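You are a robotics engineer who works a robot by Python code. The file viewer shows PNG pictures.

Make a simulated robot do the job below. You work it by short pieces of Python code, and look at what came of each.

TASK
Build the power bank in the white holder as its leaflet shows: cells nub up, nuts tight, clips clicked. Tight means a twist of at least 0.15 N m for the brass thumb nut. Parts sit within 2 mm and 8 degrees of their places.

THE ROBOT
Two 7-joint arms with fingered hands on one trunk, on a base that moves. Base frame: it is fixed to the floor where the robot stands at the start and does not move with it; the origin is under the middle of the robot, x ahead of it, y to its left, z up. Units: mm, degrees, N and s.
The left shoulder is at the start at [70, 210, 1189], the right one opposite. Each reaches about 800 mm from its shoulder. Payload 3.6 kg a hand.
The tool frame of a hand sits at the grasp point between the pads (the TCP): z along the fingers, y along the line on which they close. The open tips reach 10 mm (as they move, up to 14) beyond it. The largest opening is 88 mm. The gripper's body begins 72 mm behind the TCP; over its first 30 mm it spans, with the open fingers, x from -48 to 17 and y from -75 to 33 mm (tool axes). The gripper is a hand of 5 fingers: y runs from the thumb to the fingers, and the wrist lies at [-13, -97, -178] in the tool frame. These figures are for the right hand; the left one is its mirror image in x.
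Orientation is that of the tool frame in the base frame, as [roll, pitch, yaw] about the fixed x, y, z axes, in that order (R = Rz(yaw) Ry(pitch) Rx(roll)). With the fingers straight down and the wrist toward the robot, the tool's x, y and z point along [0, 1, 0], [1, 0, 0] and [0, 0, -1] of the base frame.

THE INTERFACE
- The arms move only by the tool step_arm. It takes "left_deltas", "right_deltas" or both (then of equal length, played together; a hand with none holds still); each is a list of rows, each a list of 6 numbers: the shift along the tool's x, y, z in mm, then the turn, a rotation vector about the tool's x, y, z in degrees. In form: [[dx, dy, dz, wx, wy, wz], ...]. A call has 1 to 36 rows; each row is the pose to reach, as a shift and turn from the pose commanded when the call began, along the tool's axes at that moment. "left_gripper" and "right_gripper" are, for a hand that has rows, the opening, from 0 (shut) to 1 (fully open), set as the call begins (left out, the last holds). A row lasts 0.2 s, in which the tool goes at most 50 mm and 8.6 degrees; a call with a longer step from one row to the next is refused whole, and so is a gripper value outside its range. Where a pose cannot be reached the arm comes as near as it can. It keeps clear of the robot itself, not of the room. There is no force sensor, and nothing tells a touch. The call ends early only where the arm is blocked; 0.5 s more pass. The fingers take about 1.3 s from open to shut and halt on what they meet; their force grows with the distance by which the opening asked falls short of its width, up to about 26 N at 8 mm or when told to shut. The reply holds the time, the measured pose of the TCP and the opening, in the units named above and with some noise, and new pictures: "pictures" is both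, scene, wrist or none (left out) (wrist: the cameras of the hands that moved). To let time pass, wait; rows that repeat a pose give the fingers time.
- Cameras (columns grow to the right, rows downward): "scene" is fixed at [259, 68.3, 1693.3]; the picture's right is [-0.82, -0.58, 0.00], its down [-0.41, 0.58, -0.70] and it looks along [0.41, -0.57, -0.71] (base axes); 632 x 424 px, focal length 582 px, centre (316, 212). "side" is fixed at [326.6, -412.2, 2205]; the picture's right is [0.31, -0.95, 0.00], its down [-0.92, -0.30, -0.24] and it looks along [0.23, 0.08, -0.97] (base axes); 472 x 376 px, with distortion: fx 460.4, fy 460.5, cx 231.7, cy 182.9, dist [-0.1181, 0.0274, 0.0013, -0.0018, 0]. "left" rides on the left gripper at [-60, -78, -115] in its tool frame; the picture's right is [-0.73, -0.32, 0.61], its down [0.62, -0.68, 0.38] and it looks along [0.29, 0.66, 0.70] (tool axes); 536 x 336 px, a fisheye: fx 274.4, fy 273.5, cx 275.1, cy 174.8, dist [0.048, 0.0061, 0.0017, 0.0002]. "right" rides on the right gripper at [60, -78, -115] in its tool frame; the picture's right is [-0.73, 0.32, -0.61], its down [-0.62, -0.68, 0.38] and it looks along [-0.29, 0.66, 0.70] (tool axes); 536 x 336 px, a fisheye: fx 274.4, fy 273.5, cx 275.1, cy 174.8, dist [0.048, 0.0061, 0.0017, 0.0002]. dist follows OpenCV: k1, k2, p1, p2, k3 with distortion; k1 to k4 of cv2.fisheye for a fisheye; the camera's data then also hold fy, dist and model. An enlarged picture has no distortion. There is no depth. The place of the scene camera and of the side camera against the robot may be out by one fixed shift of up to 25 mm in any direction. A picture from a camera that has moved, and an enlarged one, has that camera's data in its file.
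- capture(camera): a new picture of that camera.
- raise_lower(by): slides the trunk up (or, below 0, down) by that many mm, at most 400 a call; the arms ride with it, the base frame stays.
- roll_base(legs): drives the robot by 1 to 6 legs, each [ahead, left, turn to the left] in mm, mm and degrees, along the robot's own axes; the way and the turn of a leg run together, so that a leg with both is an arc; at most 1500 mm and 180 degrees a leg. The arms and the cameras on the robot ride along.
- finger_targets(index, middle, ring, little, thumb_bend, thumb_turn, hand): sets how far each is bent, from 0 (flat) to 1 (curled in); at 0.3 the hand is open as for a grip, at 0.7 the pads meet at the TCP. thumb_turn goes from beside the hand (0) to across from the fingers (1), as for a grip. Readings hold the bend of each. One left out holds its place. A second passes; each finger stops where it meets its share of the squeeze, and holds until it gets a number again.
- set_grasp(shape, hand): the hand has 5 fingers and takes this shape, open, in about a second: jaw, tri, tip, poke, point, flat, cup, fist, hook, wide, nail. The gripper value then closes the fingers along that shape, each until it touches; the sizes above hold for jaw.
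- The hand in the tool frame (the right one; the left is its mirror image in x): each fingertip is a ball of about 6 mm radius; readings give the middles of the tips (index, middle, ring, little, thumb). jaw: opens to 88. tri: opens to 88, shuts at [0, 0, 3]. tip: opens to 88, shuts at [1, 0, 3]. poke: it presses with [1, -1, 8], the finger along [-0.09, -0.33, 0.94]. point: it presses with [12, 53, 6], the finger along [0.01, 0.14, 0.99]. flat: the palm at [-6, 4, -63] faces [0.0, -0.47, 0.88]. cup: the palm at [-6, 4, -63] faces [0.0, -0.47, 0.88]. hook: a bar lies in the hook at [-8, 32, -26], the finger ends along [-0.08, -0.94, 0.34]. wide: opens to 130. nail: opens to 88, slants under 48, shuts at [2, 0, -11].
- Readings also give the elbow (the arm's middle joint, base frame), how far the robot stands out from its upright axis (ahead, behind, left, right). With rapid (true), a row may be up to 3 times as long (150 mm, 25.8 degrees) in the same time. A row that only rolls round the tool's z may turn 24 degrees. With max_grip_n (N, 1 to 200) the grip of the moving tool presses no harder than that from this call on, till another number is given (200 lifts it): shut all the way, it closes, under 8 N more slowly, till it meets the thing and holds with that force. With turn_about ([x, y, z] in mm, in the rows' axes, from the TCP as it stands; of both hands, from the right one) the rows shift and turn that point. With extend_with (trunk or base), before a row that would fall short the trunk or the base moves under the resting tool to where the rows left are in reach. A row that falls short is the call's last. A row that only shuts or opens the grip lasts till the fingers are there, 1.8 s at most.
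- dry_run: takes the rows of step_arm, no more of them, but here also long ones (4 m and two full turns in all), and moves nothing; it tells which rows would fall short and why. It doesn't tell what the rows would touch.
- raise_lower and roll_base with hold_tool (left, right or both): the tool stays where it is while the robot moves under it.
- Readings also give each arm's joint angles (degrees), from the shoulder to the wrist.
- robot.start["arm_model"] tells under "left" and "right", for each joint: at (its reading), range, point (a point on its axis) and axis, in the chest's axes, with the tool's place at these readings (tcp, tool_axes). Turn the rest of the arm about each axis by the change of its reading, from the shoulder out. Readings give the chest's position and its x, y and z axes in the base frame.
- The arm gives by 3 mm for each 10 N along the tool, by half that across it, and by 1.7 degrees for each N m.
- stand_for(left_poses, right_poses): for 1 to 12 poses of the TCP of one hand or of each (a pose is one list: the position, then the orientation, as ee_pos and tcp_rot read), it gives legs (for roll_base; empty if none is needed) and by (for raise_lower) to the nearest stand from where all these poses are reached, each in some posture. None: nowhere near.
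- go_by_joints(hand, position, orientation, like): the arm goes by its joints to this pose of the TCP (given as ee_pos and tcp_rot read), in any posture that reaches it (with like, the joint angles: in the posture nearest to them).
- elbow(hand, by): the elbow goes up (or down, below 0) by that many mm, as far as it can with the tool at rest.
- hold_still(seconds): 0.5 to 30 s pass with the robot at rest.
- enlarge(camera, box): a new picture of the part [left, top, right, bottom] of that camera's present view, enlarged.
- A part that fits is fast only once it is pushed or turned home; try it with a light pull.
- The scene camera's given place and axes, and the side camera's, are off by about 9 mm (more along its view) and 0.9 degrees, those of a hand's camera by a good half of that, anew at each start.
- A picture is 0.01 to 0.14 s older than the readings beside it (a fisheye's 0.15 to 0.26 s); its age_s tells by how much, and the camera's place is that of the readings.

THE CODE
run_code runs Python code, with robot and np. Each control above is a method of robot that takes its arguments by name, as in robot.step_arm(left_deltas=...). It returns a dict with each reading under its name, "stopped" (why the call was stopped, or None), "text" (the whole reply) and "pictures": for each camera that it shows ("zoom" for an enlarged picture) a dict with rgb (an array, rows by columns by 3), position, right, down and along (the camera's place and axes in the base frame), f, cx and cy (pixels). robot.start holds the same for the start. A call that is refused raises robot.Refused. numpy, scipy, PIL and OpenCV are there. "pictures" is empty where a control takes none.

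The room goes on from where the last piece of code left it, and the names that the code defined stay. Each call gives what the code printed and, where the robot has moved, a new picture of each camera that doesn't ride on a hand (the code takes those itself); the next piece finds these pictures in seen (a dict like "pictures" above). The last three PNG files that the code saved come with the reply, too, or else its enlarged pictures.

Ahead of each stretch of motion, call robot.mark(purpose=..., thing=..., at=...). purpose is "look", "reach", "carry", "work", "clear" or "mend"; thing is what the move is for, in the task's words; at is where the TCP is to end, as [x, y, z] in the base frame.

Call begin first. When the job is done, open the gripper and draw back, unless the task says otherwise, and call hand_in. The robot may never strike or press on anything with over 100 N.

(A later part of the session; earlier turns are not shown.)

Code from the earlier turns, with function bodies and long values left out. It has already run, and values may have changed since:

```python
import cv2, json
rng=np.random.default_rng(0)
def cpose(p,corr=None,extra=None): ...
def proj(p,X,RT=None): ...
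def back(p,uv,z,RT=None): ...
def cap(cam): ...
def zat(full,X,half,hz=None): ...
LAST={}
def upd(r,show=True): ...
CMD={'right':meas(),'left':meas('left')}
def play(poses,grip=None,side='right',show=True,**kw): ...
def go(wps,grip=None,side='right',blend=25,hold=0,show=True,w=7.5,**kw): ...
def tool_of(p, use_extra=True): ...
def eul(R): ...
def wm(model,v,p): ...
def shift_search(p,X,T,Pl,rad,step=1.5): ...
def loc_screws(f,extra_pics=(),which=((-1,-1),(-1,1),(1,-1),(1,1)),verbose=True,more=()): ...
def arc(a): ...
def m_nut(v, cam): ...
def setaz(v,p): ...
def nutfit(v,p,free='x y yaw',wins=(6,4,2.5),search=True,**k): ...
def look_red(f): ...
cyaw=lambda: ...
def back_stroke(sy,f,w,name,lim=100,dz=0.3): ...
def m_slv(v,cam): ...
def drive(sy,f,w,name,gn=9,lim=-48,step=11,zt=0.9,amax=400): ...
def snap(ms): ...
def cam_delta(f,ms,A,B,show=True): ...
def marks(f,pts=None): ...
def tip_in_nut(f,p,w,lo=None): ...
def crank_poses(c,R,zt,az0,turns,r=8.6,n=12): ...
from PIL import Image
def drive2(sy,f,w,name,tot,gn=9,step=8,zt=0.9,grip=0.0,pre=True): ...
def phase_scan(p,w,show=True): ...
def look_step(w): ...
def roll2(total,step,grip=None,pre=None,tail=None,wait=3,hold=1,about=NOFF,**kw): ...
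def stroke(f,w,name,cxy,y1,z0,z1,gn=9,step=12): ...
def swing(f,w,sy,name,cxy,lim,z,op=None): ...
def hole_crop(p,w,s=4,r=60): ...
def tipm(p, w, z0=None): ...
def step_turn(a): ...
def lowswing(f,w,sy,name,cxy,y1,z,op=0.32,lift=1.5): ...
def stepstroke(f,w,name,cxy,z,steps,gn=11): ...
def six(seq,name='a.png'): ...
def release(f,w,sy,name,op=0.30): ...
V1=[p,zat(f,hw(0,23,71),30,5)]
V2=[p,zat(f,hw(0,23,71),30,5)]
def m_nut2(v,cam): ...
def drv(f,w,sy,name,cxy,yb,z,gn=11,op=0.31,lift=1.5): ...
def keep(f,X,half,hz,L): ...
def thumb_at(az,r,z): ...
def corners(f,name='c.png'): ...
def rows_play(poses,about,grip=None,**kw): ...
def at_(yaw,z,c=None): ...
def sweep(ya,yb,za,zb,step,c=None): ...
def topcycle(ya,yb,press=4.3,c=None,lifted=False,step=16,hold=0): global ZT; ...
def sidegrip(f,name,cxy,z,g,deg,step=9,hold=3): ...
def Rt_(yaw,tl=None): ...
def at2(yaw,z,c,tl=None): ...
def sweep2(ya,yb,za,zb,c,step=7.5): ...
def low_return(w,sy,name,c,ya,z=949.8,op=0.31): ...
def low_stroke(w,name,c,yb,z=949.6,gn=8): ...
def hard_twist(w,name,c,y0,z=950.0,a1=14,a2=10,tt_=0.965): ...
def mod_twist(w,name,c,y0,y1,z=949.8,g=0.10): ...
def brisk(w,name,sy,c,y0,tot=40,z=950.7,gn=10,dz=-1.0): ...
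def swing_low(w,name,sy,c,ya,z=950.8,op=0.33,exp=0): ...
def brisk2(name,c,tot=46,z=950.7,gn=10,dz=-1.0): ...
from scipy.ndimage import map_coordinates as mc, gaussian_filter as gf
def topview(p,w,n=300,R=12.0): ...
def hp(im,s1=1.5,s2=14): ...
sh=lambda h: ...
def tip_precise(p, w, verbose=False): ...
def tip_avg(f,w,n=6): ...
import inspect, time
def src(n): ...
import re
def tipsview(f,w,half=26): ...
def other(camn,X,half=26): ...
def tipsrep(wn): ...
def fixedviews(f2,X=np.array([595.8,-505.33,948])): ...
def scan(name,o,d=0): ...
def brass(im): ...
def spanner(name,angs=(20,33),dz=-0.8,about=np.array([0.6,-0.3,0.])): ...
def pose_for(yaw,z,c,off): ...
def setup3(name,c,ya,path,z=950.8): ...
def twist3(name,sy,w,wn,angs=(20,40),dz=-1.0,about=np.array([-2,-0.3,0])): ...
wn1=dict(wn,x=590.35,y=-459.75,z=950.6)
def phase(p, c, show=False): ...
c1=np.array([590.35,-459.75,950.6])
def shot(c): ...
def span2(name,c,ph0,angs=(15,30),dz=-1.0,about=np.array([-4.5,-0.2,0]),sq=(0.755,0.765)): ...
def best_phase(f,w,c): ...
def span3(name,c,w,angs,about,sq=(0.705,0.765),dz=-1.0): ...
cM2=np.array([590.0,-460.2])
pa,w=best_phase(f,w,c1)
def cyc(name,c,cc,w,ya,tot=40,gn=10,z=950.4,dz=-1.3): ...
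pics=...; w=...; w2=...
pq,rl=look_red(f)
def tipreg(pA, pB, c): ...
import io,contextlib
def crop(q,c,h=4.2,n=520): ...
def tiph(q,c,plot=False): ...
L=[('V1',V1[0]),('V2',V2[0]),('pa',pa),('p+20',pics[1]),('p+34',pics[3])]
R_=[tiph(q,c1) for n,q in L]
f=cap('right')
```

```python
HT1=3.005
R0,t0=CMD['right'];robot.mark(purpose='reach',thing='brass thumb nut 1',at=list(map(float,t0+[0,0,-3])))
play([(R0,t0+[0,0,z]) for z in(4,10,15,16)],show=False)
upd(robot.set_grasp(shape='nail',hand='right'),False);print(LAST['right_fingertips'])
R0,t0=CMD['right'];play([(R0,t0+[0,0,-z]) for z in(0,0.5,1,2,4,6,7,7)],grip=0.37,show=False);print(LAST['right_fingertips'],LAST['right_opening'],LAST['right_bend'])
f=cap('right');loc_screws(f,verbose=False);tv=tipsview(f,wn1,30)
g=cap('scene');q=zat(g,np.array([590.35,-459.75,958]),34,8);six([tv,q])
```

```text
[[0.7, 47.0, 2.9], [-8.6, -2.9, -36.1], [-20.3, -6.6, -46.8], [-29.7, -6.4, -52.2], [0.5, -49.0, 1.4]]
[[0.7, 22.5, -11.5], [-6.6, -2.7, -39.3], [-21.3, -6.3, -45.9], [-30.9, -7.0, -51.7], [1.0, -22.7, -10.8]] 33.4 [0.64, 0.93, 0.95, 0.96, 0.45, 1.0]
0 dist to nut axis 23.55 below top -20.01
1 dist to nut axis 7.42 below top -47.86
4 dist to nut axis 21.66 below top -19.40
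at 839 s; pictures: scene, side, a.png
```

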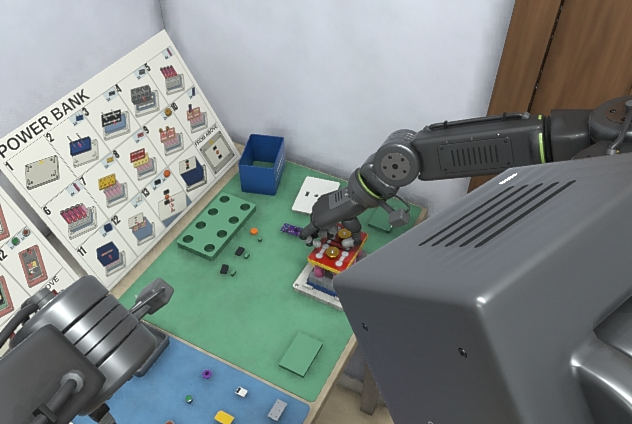

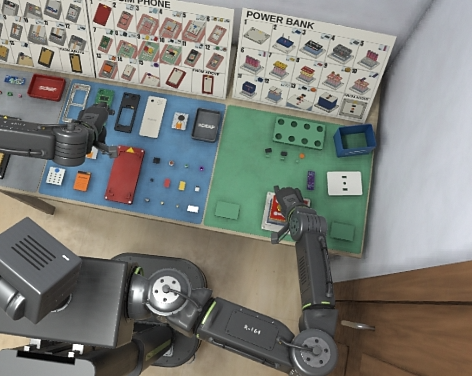

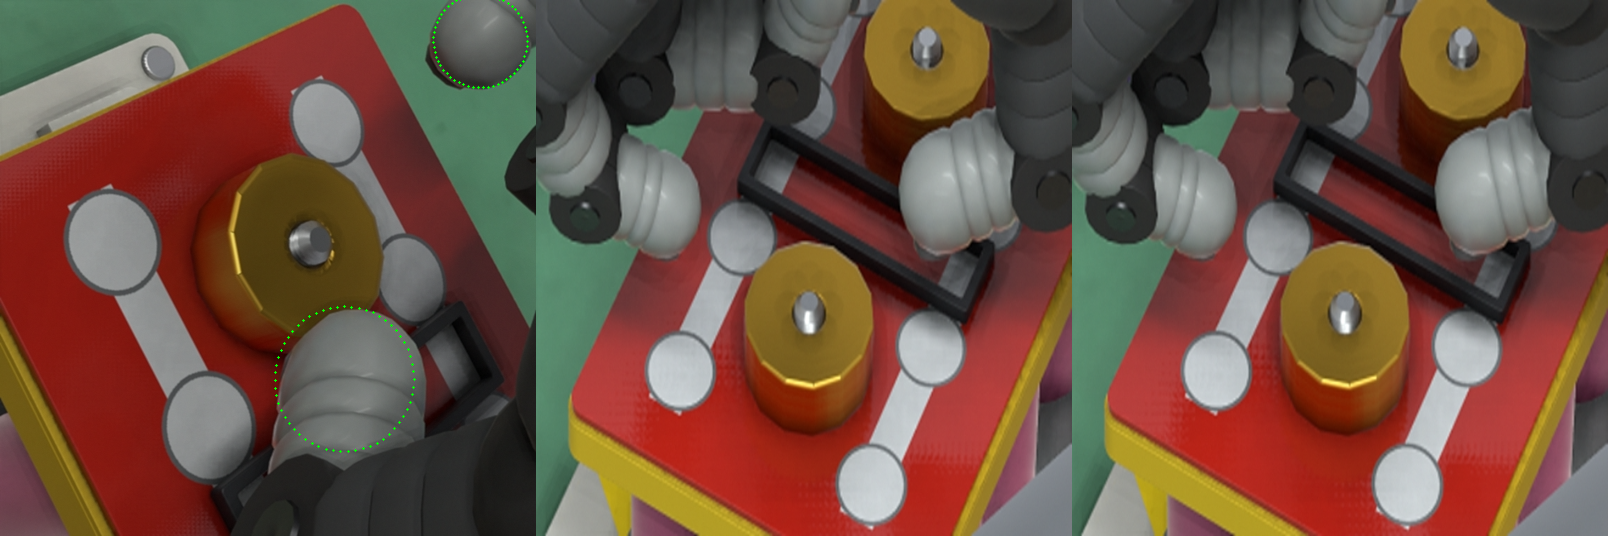

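```python
OFN=(-1.5,0.0);cM=np.array([590.5,-459.65])
robot.mark(purpose='reach',thing='brass thumb nut 1',at=list(map(float,pose_for(36,937.3,cM,OFN)[1])))
play([pose_for(36,z,cM,OFN) for z in(955,948,942,939,937.5,937.3,937.3)],show=False)
f,tv1=tipsrep(wn1);Rt,tt=tool_of(f);print('nut in tool',(Rt.T@([590.5,-459.65,950.4]-tt)).round(2))
g=cap('scene');q=zat(g,np.array([590.35,-459.75,948]),34,8);six([tv1,q])
```

```text
840.5 open 32.9 bend [0.65, 0.93, 0.95, 0.96, 0.45, 1.0] err [-0.27 -0.11 -0.54] lag 0.01 [[1.3, 21.6, -10.7], [-6.6, -2.7, -39.3], [0.3, -22.9, -12.5]]
0 dist to nut axis 21.70 below top 3.16
1 dist to nut axis 5.77 below top -25.45
4 dist to nut axis 23.06 below top 1.33
nut in tool [ -1.56   0.27 -13.64]
at 841 s; pictures: scene, side, a.png
```

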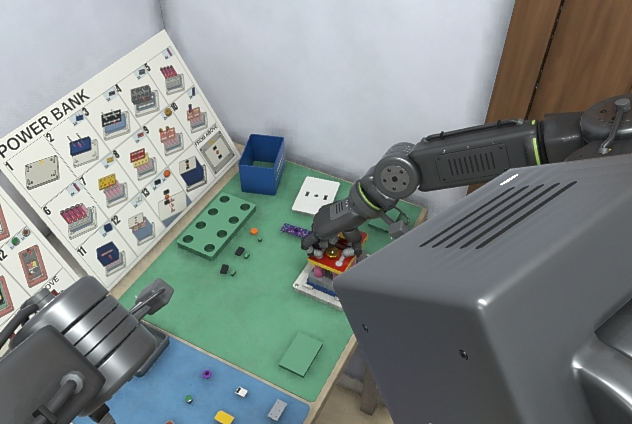

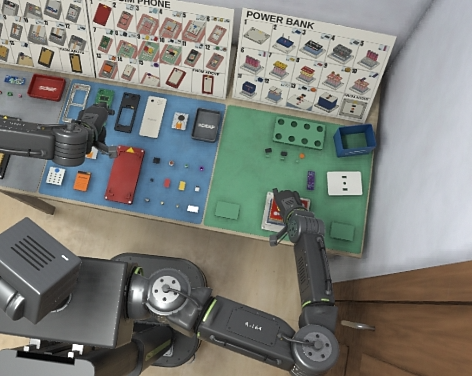

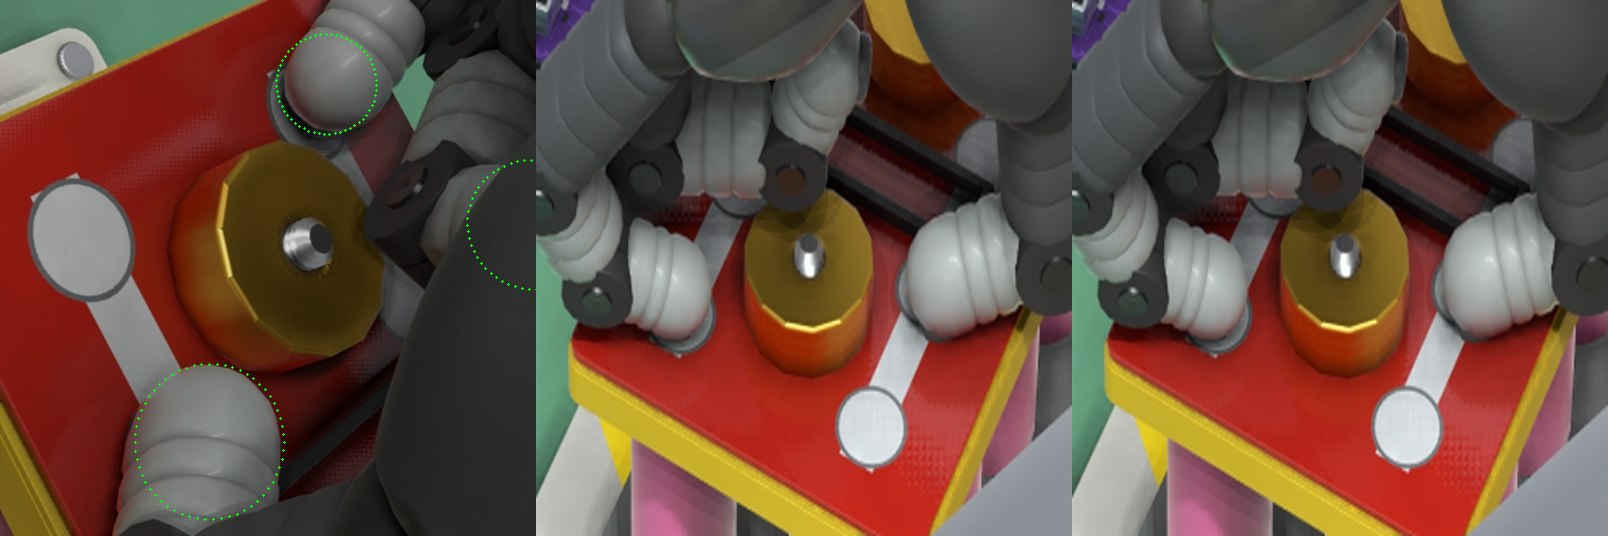

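```python
robot.mark(purpose='work',thing='brass thumb nut 1',at=list(map(float,CMD['right'][1])))
play([CMD['right']]*5,grip=0.0,max_grip_n=12,show=False)
f,tv1=tipsrep(wn1)
g=cap('scene');q=zat(g,np.array([590.35,-459.75,948]),34,8);pq,rl=look_red(f);six([tv1,q,pq])
```

```text
842.1 open 17.9 bend [0.72, 0.96, 0.97, 0.98, 0.5, 1.0] err [ 0.43 -0.1  -1.16] lag 0.02 [[3.1, 13.9, -10.5], [-6.9, -2.6, -44.2], [2.1, -14.7, -12.3]]
0 dist to nut axis 14.99 below top 3.97
1 dist to nut axis 6.15 below top -29.73
4 dist to nut axis 14.59 below top 2.15
x=594.03(0.05) y=-482.76(0.02) z=941.48(0.05) yaw=6.88(0.03) | n 137 inl 0.74
at 842 s; pictures: scene, side, a.png
```

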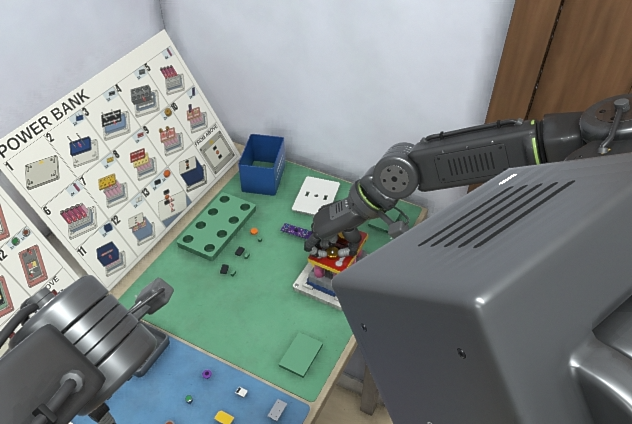

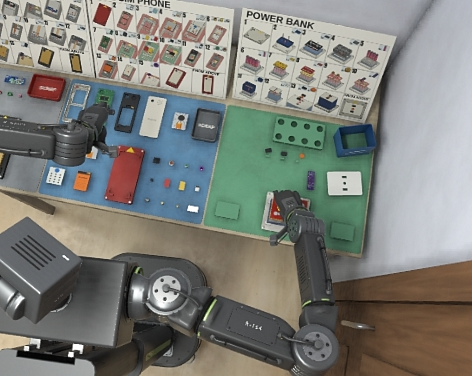

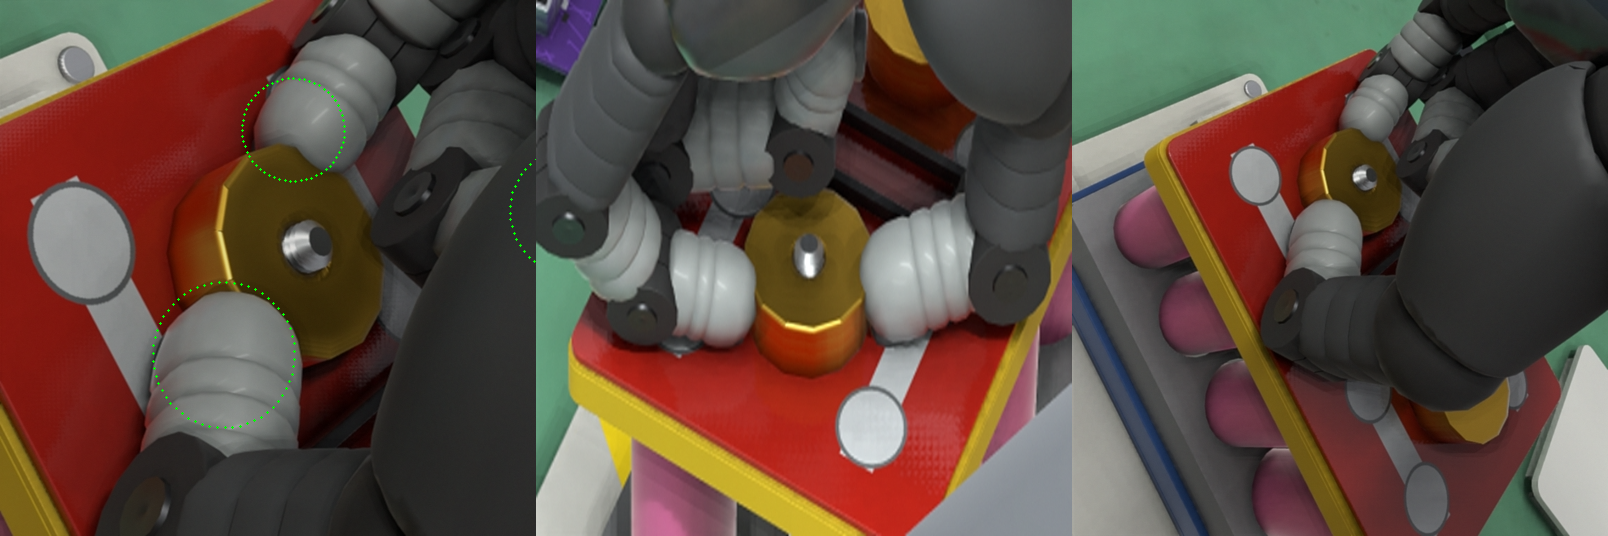

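```python
def nail_back(c,cc,ya,z,w,op=0.35,of=None):
    of=OFN if of is None else of
    R0,t0=CMD['right'];y=cyaw();ab=np.r_[of,0.]
    ps=[(R0,t0+[0,0,h]) for h in(0.5,1,2)]+[pose_for(y+(ya-y)*a,z+2.2,cc,of) for a in(0.12,0.38,0.68,0.92)]+[pose_for(ya,z+0.8,cc,of)]+[pose_for(ya,z,cc,of)]*2
    rows_play(ps,ab,grip=op)
    time.sleep(0.25);f=cap('right');loc_screws(f,verbose=False);p,w2=best_phase(f,w,c);print('height',tiph(p,c)[:3],'err',(tool_of(f)[1]-CMD['right'][1]).round(2),np.round(LAST['right_joint angles']),LAST['time']);return f,p,w2
pic=spanner('brass thumb nut 1',angs=(10,26,42),dz=0.0,about=np.r_[OFN,0.])
f,p,w2=nail_back(c1,cM,36,937.3,w);pq,rl=look_red(f);six([pic,p,pq])
```

```text
843.5 [-179.9, 0.2, 84.7] 15.6 [0.73, 1.0, 1.0, 1.0, 0.5, 1.0] [[3.4, 11.0, -11.1], [-6.9, -2.2, -49.3], [0.3, -15.1, -11.5]]
gain 0.5 inl 0.68 xyz [ 590.87 -459.6   949.86] all [(0.68, 0.5), (0.68, 0.5), (0.6, 0.7), (0.68, 0.3)]
height (np.float64(3.835), np.float64(2.907), np.float64(1.008)) err [ 0.36 -0.7  -0.18] [ 70. 112. -98. 119. 103. -29. -30.] 846.6
x=593.96(0.05) y=-482.81(0.02) z=941.51(0.06) yaw=6.82(0.04) | n 121 inl 0.69
at 847 s; pictures: scene, side, a.png
```

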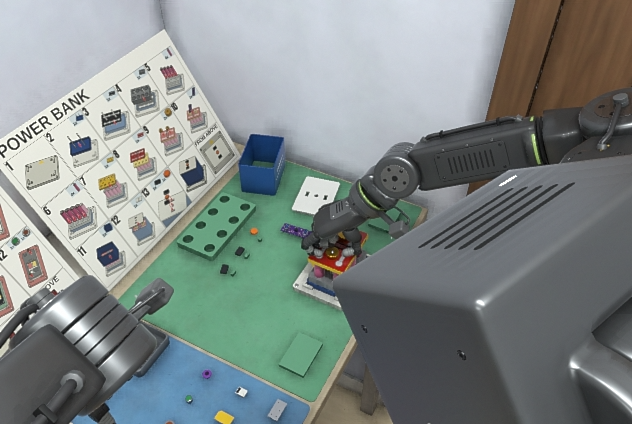

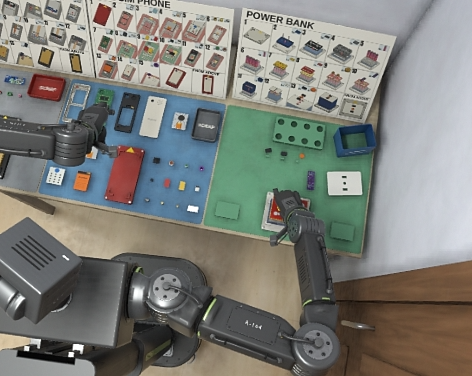

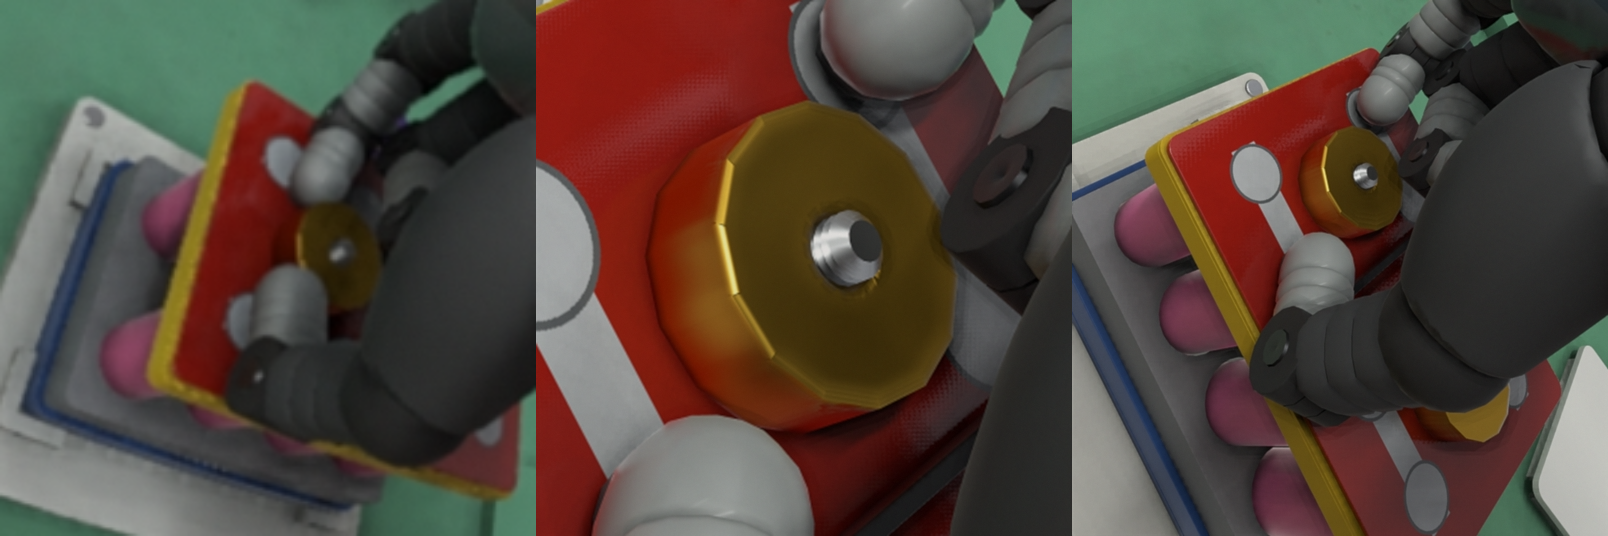

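```python
w=dict(w2);OFN=(0.0,-0.3)
def nail_twist(name,cc,z,gn,angs=(10,26,42),of=None,pre=4):
    of=OFN if of is None else of
    y0=cyaw();R0,t0=CMD['right'];d=pose_for(y0,z,cc,of)[1]-t0;ab=np.r_[of,0.];robot.mark(purpose='work',thing=name,at=list(map(float,t0+d)))
    a=list(map(float,R0.T@d))
    r=robot.step_arm(right_deltas=[a+[0,0,0.]]*pre,right_gripper=0.0,max_grip_n=gn);upd(r,False);CMD['right']=(R0,t0+d);T=LAST['right_fingertips'];print(LAST['time'],'open',LAST['right_opening'],T[0],T[4])
    if LAST['right_opening']<12: return None
    return spanner(name,angs=angs,dz=0.0,about=ab)
pic=nail_twist('brass thumb nut 1',cM,936.9,200,pre=5)
f,p,w2=nail_back(c1,cM,36,937.2,w);pq,rl=look_red(f);six([pic or p,p,pq])
```

```text
848.2 open 16.1 [2.7, 13.6, -10.1] [0.7, -15.0, -12.3]
849.6 [-179.8, 0.0, 84.8] 13.8 [0.73, 1.0, 1.0, 1.0, 0.5, 1.0] [[4.0, 12.6, -10.8], [-8.0, -1.7, -49.0], [-6.4, -14.0, -12.3]]
gain 0.7 inl 0.74 xyz [ 590.95 -459.62  949.89] all [(0.71, 0.7), (0.73, 0.6), (0.64, 0.7), (0.74, 0.7)]
height (np.float64(3.791), np.float64(2.868), np.float64(1.009)) err [-0.14  0.26 -0.4 ] [ 66. 111. -95. 118. 105. -27. -31.] 852.7
x=594.03(0.05) y=-482.78(0.02) z=941.55(0.05) yaw=6.83(0.04) | n 120 inl 0.78
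at 855 s; pictures: scene, side, a.png
```

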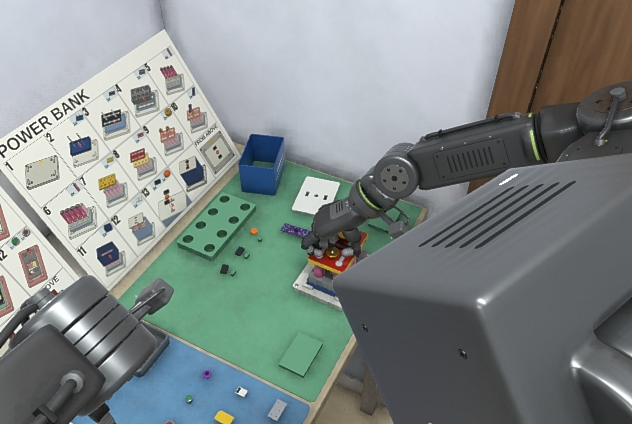

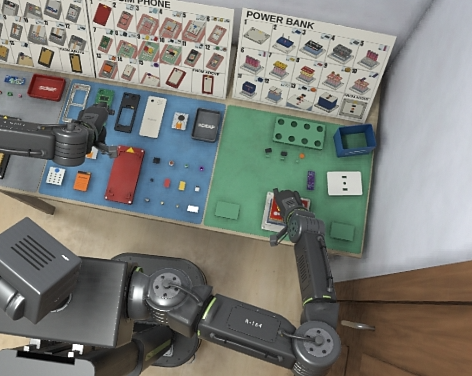

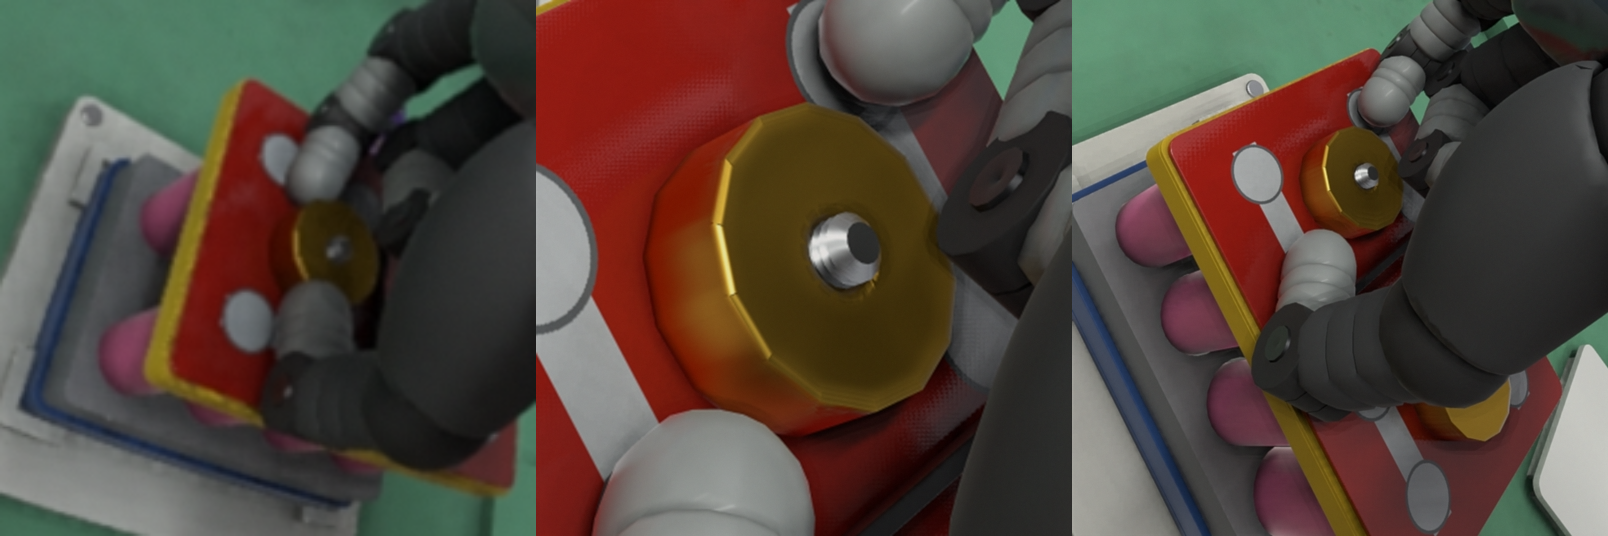

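```python
w=dict(w2);cB=np.array([595.8,-505.35,950.4])
def azv(q,c): o=cpose(q)[1];return round(np.degrees(np.arctan2(o[1]-c[1],o[0]-c[0])),1)
print('nut1',[(azv(q,c1),tiph(q,c1)[1]) for q in(V1[0],V2[0],pa,pics[1],pics[3],p)])
R_=[]
for n in('p2','ps_','pk','q','pc'):
    q_=globals()[n];q_=q_[1] if isinstance(q_,list) else q_
    try: r=tiph(q_,cB);print(n,azv(q_,cB),r[:3]);R_.append(r[3])
    except Exception as e: print(n,e)
R_.append(tiph(V1[0],c1)[3]);Image.fromarray(np.vstack(R_)).resize((1000,200*len(R_))).save('b.png')
```

```text
nut1 [(np.float64(131.8), np.float64(2.692)), (np.float64(-179.2), np.float64(2.881)), (np.float64(178.9), np.float64(2.863)), (np.float64(178.9), np.float64(2.931)), (np.float64(178.9), np.float64(3.009)), (np.float64(178.9), np.float64(2.868))]
p2 121.4 (np.float64(3.243), np.float64(2.664), np.float64(1.162))
ps_ 125.3 (np.float64(3.059), np.float64(2.719), np.float64(1.289))
code300:7: RuntimeWarning: invalid value encountered in scalar divide
  def cen(g,i,hw=9): w_=np.clip(g[i-hw:i+hw+1],0,None)**2;return (s[i-hw:i+hw+1]*w_).sum()/w_.sum()
pk 138.8 (np.float64(nan), np.float64(nan), np.float64(1.295))
q 120.6 (np.float64(3.722), np.float64(2.982), np.float64(1.076))
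pc 142.4 (np.float64(3.273), np.float64(2.598), np.float64(1.118))
at 855 s; pictures: b.png
```

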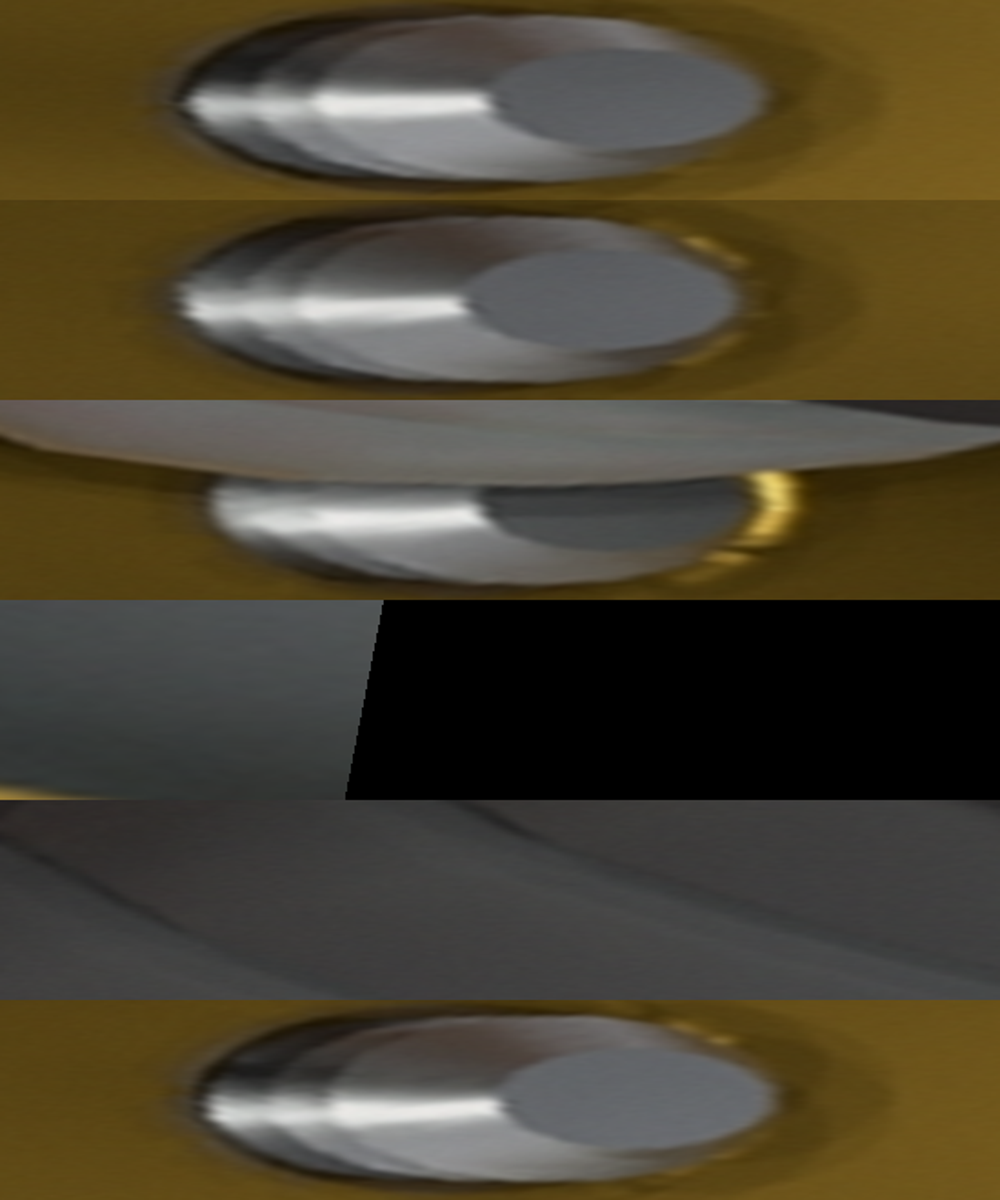

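```python
f=cap('right');loc_screws(f,verbose=False);Rt,tt=tool_of(f);print(LAST['right_bend'],LAST['right_fingertips'])
X=tt+Rt@[-7,8,-28]
g=cap('scene');qa=zat(g,X,34,12);qb=zat(f,X,30,12);qb['extra']=f['extra']
def axes_over(q,x=0.0,sc=1.5):
    im=cv2.resize(q['rgb'],None,fx=sc,fy=sc,interpolation=cv2.INTER_CUBIC)
    for y in range(-10,41,10):
        for z in range(-50,-9,10):
            u,v=proj(q,tt+Rt@[x,y,z])[0]*sc;cv2.circle(im,(int(u),int(v)),2,(0,255,255),-1);cv2.putText(im,'%d,%d'%(y,z),(int(u)+2,int(v)-2),0,0.38,(0,255,255),1)
    return im
A_=axes_over(qa,-1.0,1.8);B_=axes_over(qb,-1.0,1.45);h=max(A_.shape[0],B_.shape[0]);pad=lambda im:np.vstack([im,np.zeros((h-im.shape[0],im.shape[1],3),np.uint8)])
Image.fromarray(np.hstack([pad(A_),pad(B_)])).save('a.png')
```

```text
[0.66, 0.93, 0.95, 0.96, 0.45, 1.0] [[0.8, 21.5, -10.6], [-7.1, -2.9, -38.7], [-21.3, -6.0, -46.5], [-31.0, -6.1, -52.5], [2.0, -21.4, -10.8]]
at 857 s; pictures: a.png
```

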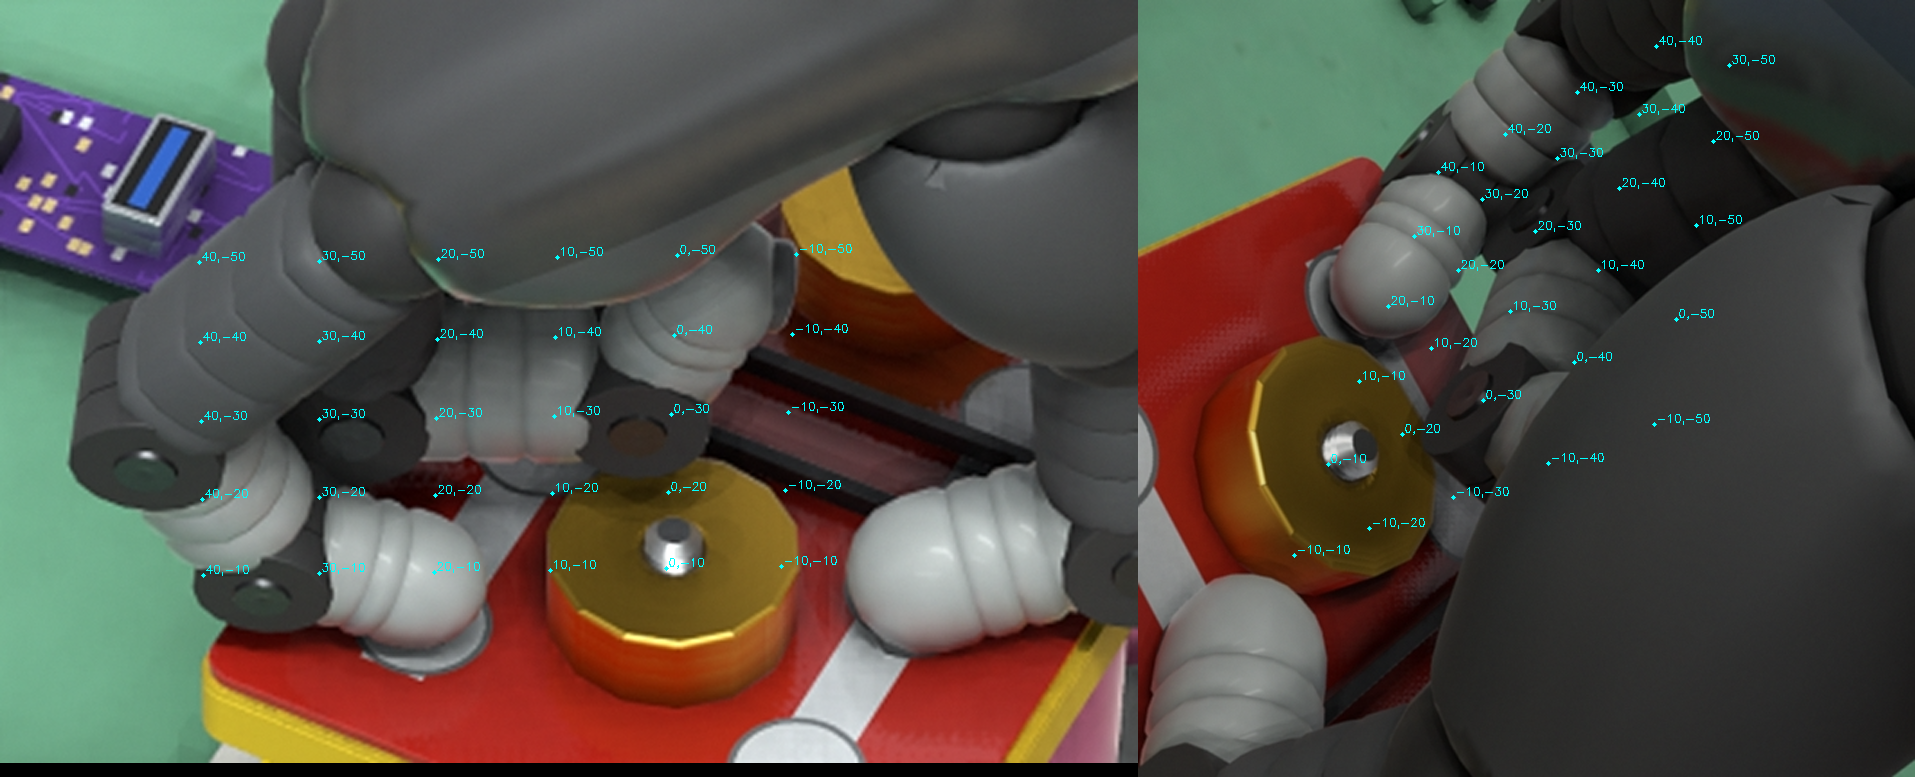

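```python
R0,t0=CMD['right'];OFK=(-1.5,14.0);Rk,tk=pose_for(36,943,cM,OFK)
robot.mark(purpose='reach',thing='brass thumb nut 1',at=list(map(float,pose_for(36,928,cM,OFK)[1])))
play([(R0,t0+[0,0,z]) for z in(5,12,17,18)],show=False)
upd(robot.finger_targets(index=0.94,middle=0.94,ring=1.0,little=1.0,thumb_bend=0.25,thumb_turn=1.0,hand='right'),False);print(LAST['right_bend'],LAST['right_fingertips'])
go([(tk,Rk,7)],hold=2,show=False);print(LAST['right_bend'],LAST['right_fingertips'],np.round(LAST['right_joint angles']))
f=cap('right');loc_screws(f,verbose=False);Rt,tt=tool_of(f);X=tt+Rt@[-1,14,-24]
g=cap('scene');qa=zat(g,X,34,12);qb=zat(f,X,30,12);qb['extra']=f['extra']
def two(A_,B_,n='a.png'):
    h=max(A_.shape[0],B_.shape[0]);pad=lambda im:np.vstack([im,np.zeros((h-im.shape[0],im.shape[1],3),np.uint8)]);Image.fromarray(np.hstack([pad(A_),pad(B_)])).save(n)
two(axes_over(qa,11.0,1.6),axes_over(qb,11.0,1.45));print(tt)
```

```text
[0.89, 0.94, 0.99, 1.0, 0.34, 0.98] [[4.3, -7.9, -31.7], [-7.4, -10.8, -39.6], [-22.2, -8.3, -51.9], [-30.8, -8.6, -56.1], [0.8, -49.9, 0.3]]
[0.94, 0.94, 0.99, 1.0, 0.35, 1.0] [[4.0, -10.9, -40.1], [-7.4, -10.8, -39.6], [-22.2, -8.3, -51.9], [-30.8, -8.6, -56.1], [0.1, -53.8, -0.9]] [ 67. 114. -96. 119. 107. -28. -35.]
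[ 578.63 -466.75  940.82]
at 861 s; pictures: scene, side, a.png
```

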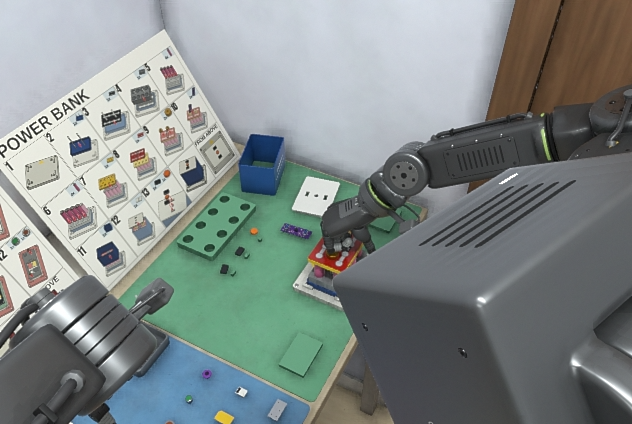

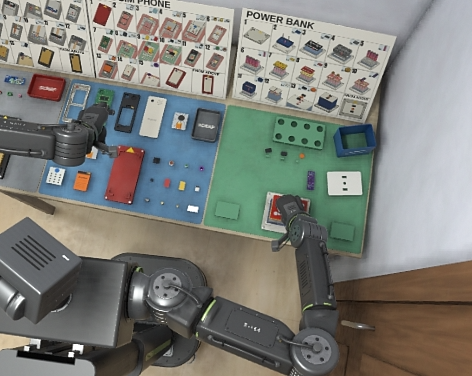

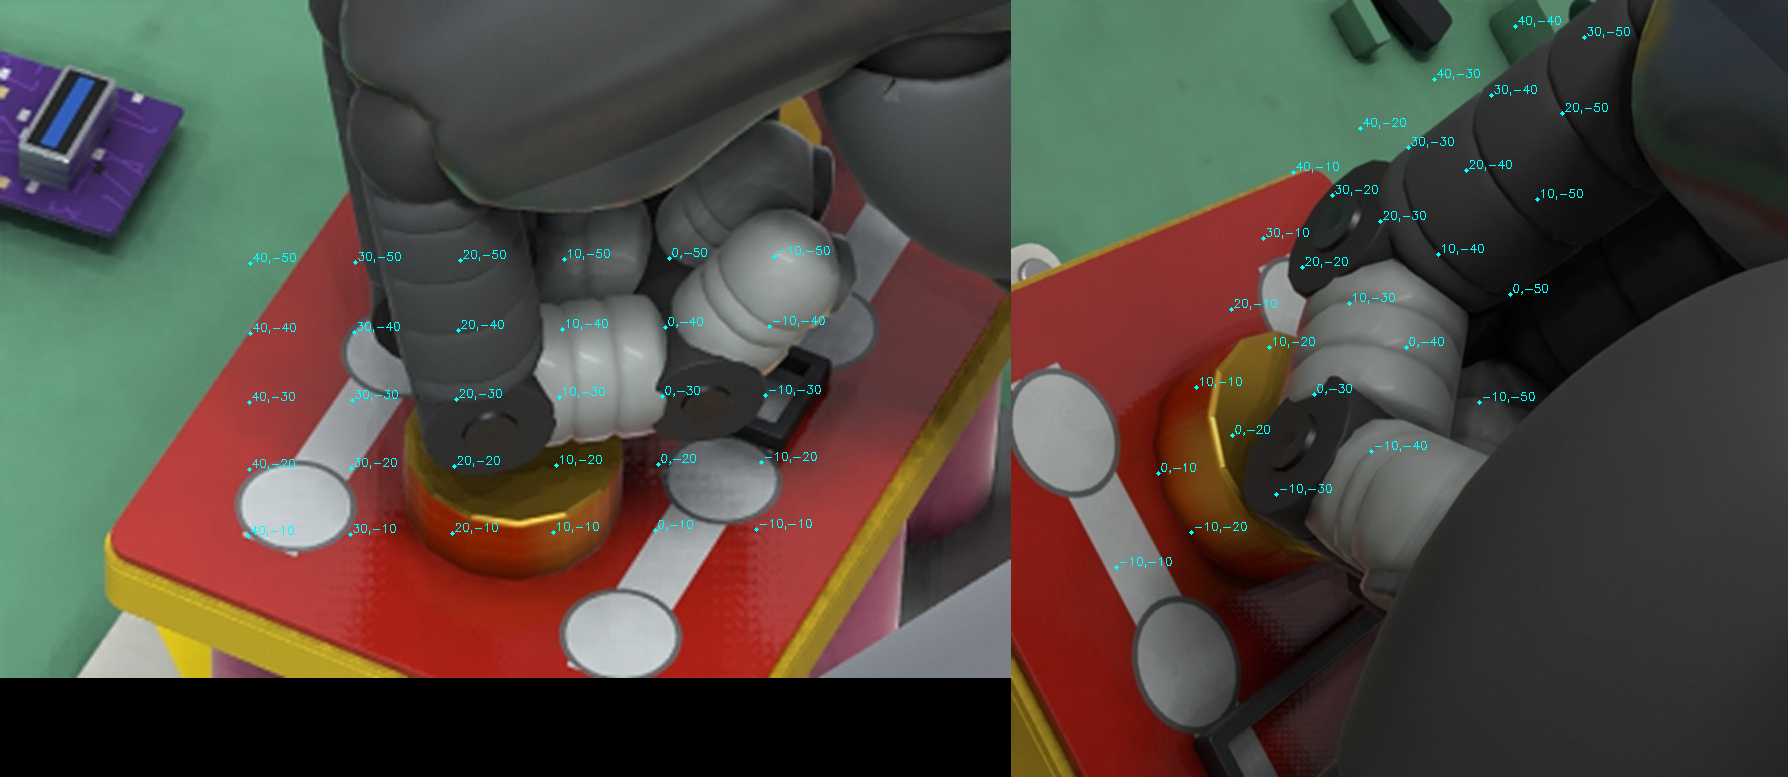

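```python
R0,t0=CMD['right'];robot.mark(purpose='reach',thing='brass thumb nut 1',at=list(map(float,t0)))
upd(robot.finger_targets(index=0.895,middle=0.895,hand='right'),False);print(LAST['right_bend'],LAST['right_fingertips'])
time.sleep(0.3);f=cap('right');loc_screws(f,verbose=False);Rt,tt=tool_of(f);X=tt+Rt@[-1,14,-22]
g=cap('scene');qa=zat(g,X,30,12);qb=zat(f,X,26,12);qb['extra']=f['extra']
two(axes_over(qa,11.0,1.6),axes_over(qb,11.0,1.45));print(tt)
```

```text
[0.89, 0.89, 0.99, 1.0, 0.35, 1.0] [[4.4, -14.1, -31.5], [-8.1, -12.2, -31.0], [-22.2, -8.3, -51.9], [-30.8, -8.6, -56.1], [0.1, -53.8, -0.9]]
[ 578.41 -466.81  940.7 ]
at 862 s; pictures: scene, side, a.png
```

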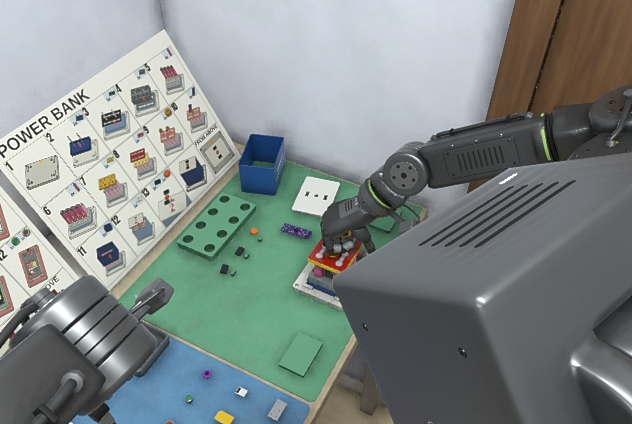

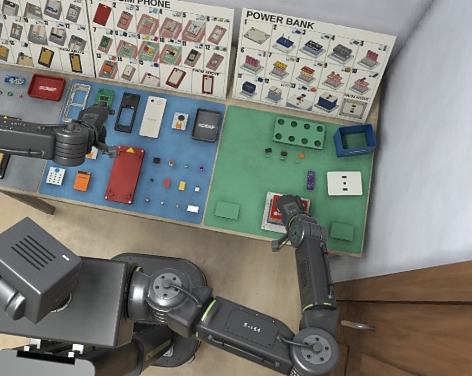

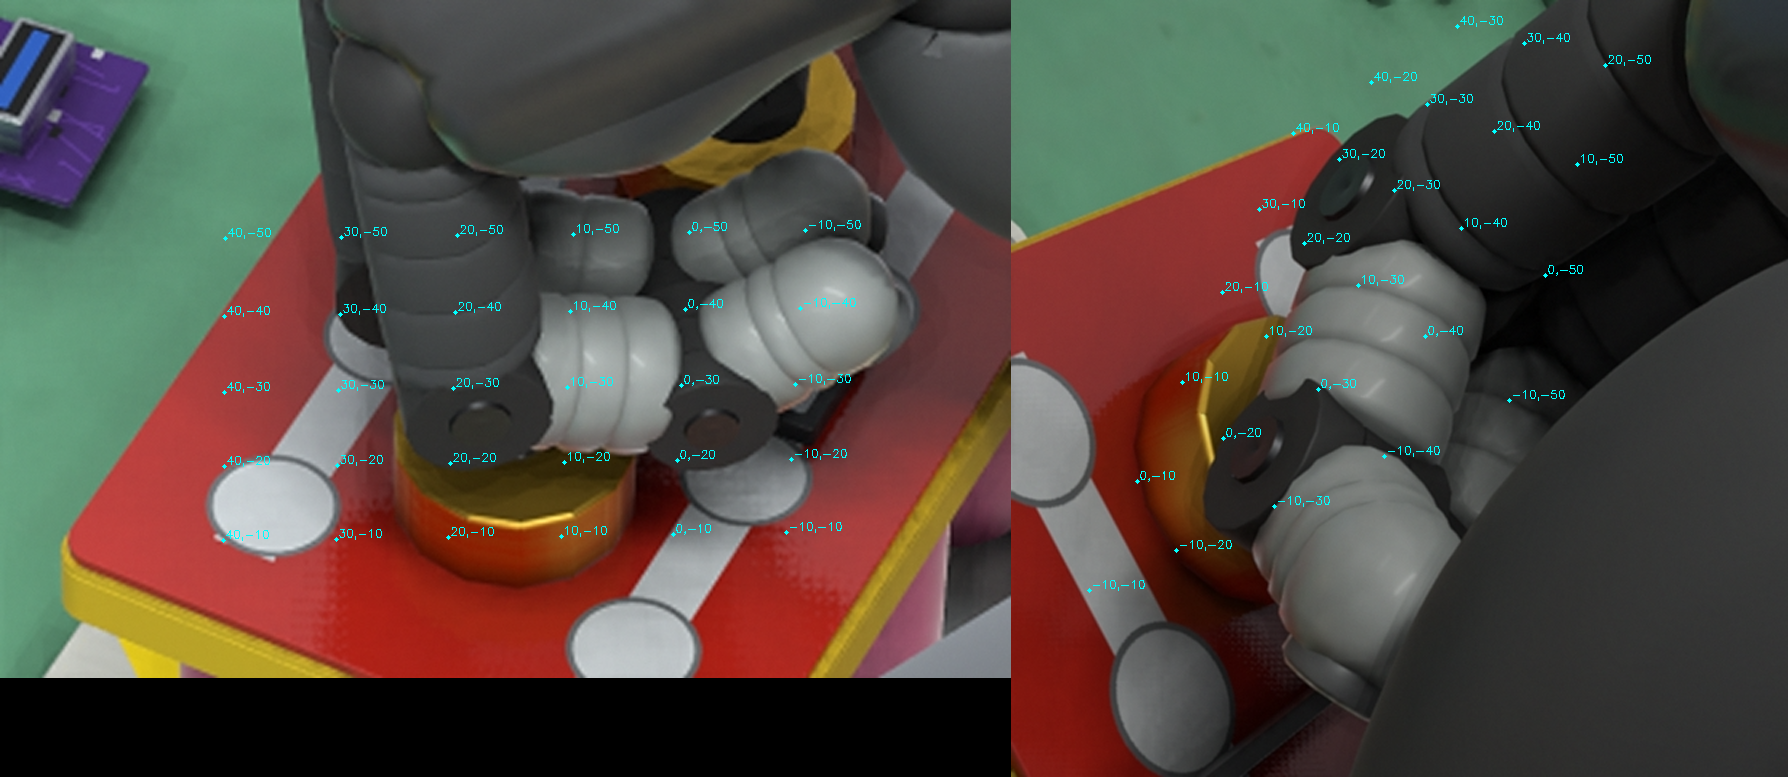

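```python
OFK=(-1.5,9.5)
robot.mark(purpose='work',thing='brass thumb nut 1',at=list(map(float,pose_for(36,927,cM,OFK)[1])))
play([pose_for(36,z,cM,OFK) for z in(940,936,933,930,927,927,927)],show=False)
def kview(c):
    time.sleep(0.25);f=cap('right');loc_screws(f,verbose=False);Rt,tt=tool_of(f);print(LAST['time'],'tool',tt.round(2),'err',(tt-CMD['right'][1]).round(2),'rot',eul(Rt).round(2),'nut in tool',(Rt.T@(c-tt)).round(1),LAST['right_bend'],LAST['right_fingertips'][:2])
    qa=zat(cap('scene'),c+[0,0,2],26,8);qb=zat(f,c,24,8);qb['extra']=f['extra'];pq,rl=look_red(f);return f,qa,qb,pq
f,qa,qb,pq=kview(c1);six([qa,qb,pq])
```

```text
864.0 tool [ 583.11 -463.91  934.04] err [1.18 0.11 7.04] rot [179.45   0.5  125.9 ] nut in tool [ -1.    8.5 -16.5] [0.88, 0.89, 0.99, 1.0, 0.35, 1.0] [[4.2, -13.7, -29.5], [-6.6, -11.9, -32.3]]
x=593.79(0.05) y=-483.05(0.02) z=941.88(0.06) yaw=6.83(0.04) | n 126 inl 0.84
at 864 s; pictures: scene, side, a.png
```

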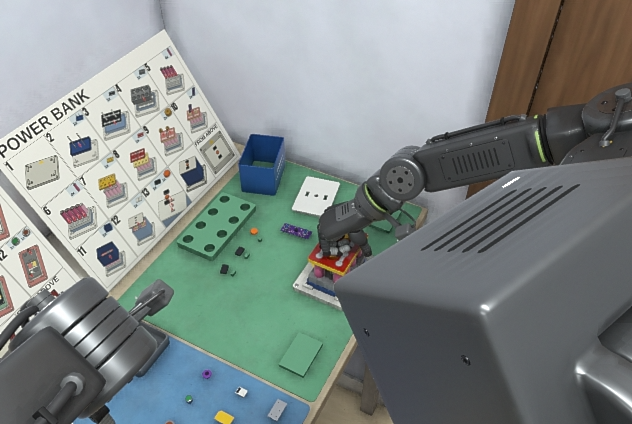

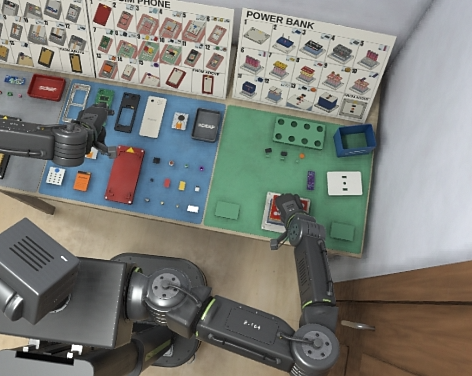

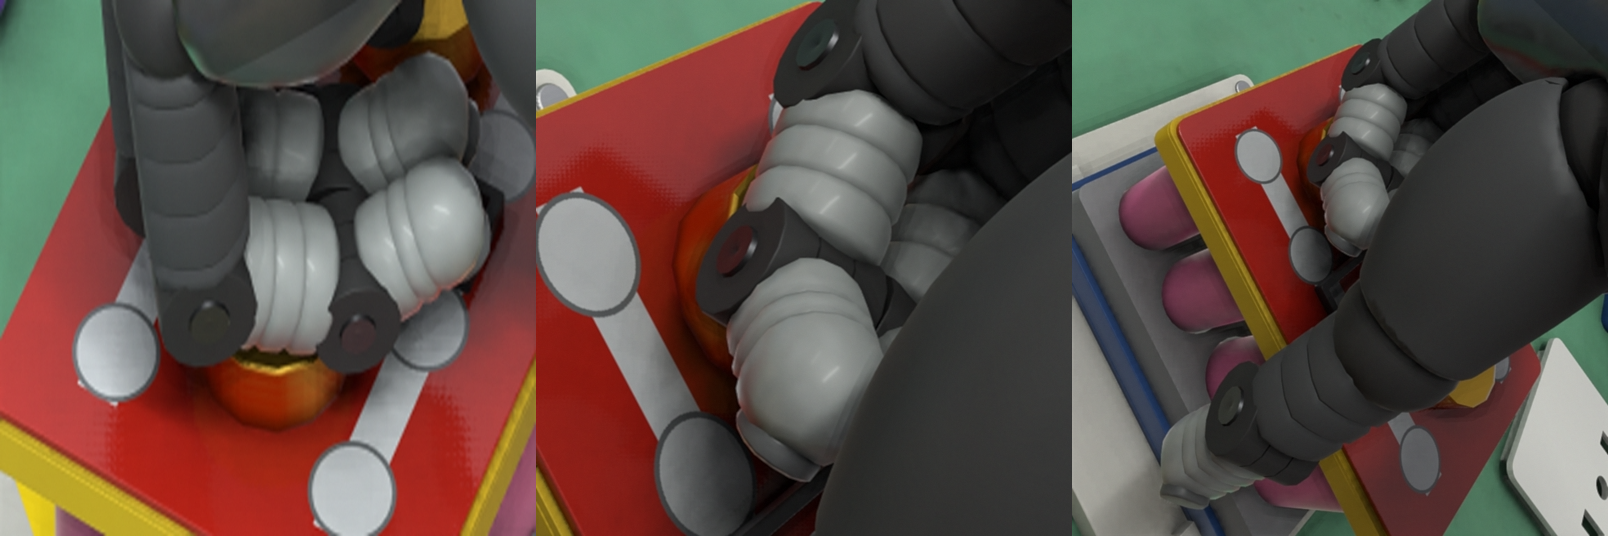

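```python
Rt,tt=tool_of(f);X=tt+Rt@[6,8.5,-18]
qa=zat(cap('scene'),X,20,14);qb=zat(f,X,17,14);qb['extra']=f['extra']
def ring_over(q,sc):
    im=axes_over(q,11.5,sc);th=np.linspace(0,2*np.pi,60)
    for u,v in proj(q,np.c_[590.5+11*np.cos(th),-459.65+11*np.sin(th),np.full(60,950.4)])*sc: cv2.circle(im,(int(u),int(v)),1,(0,255,0),-1)
    return im
two(ring_over(qa,1.5),ring_over(qb,1.5))
```

```text
at 864 s; pictures: a.png
```

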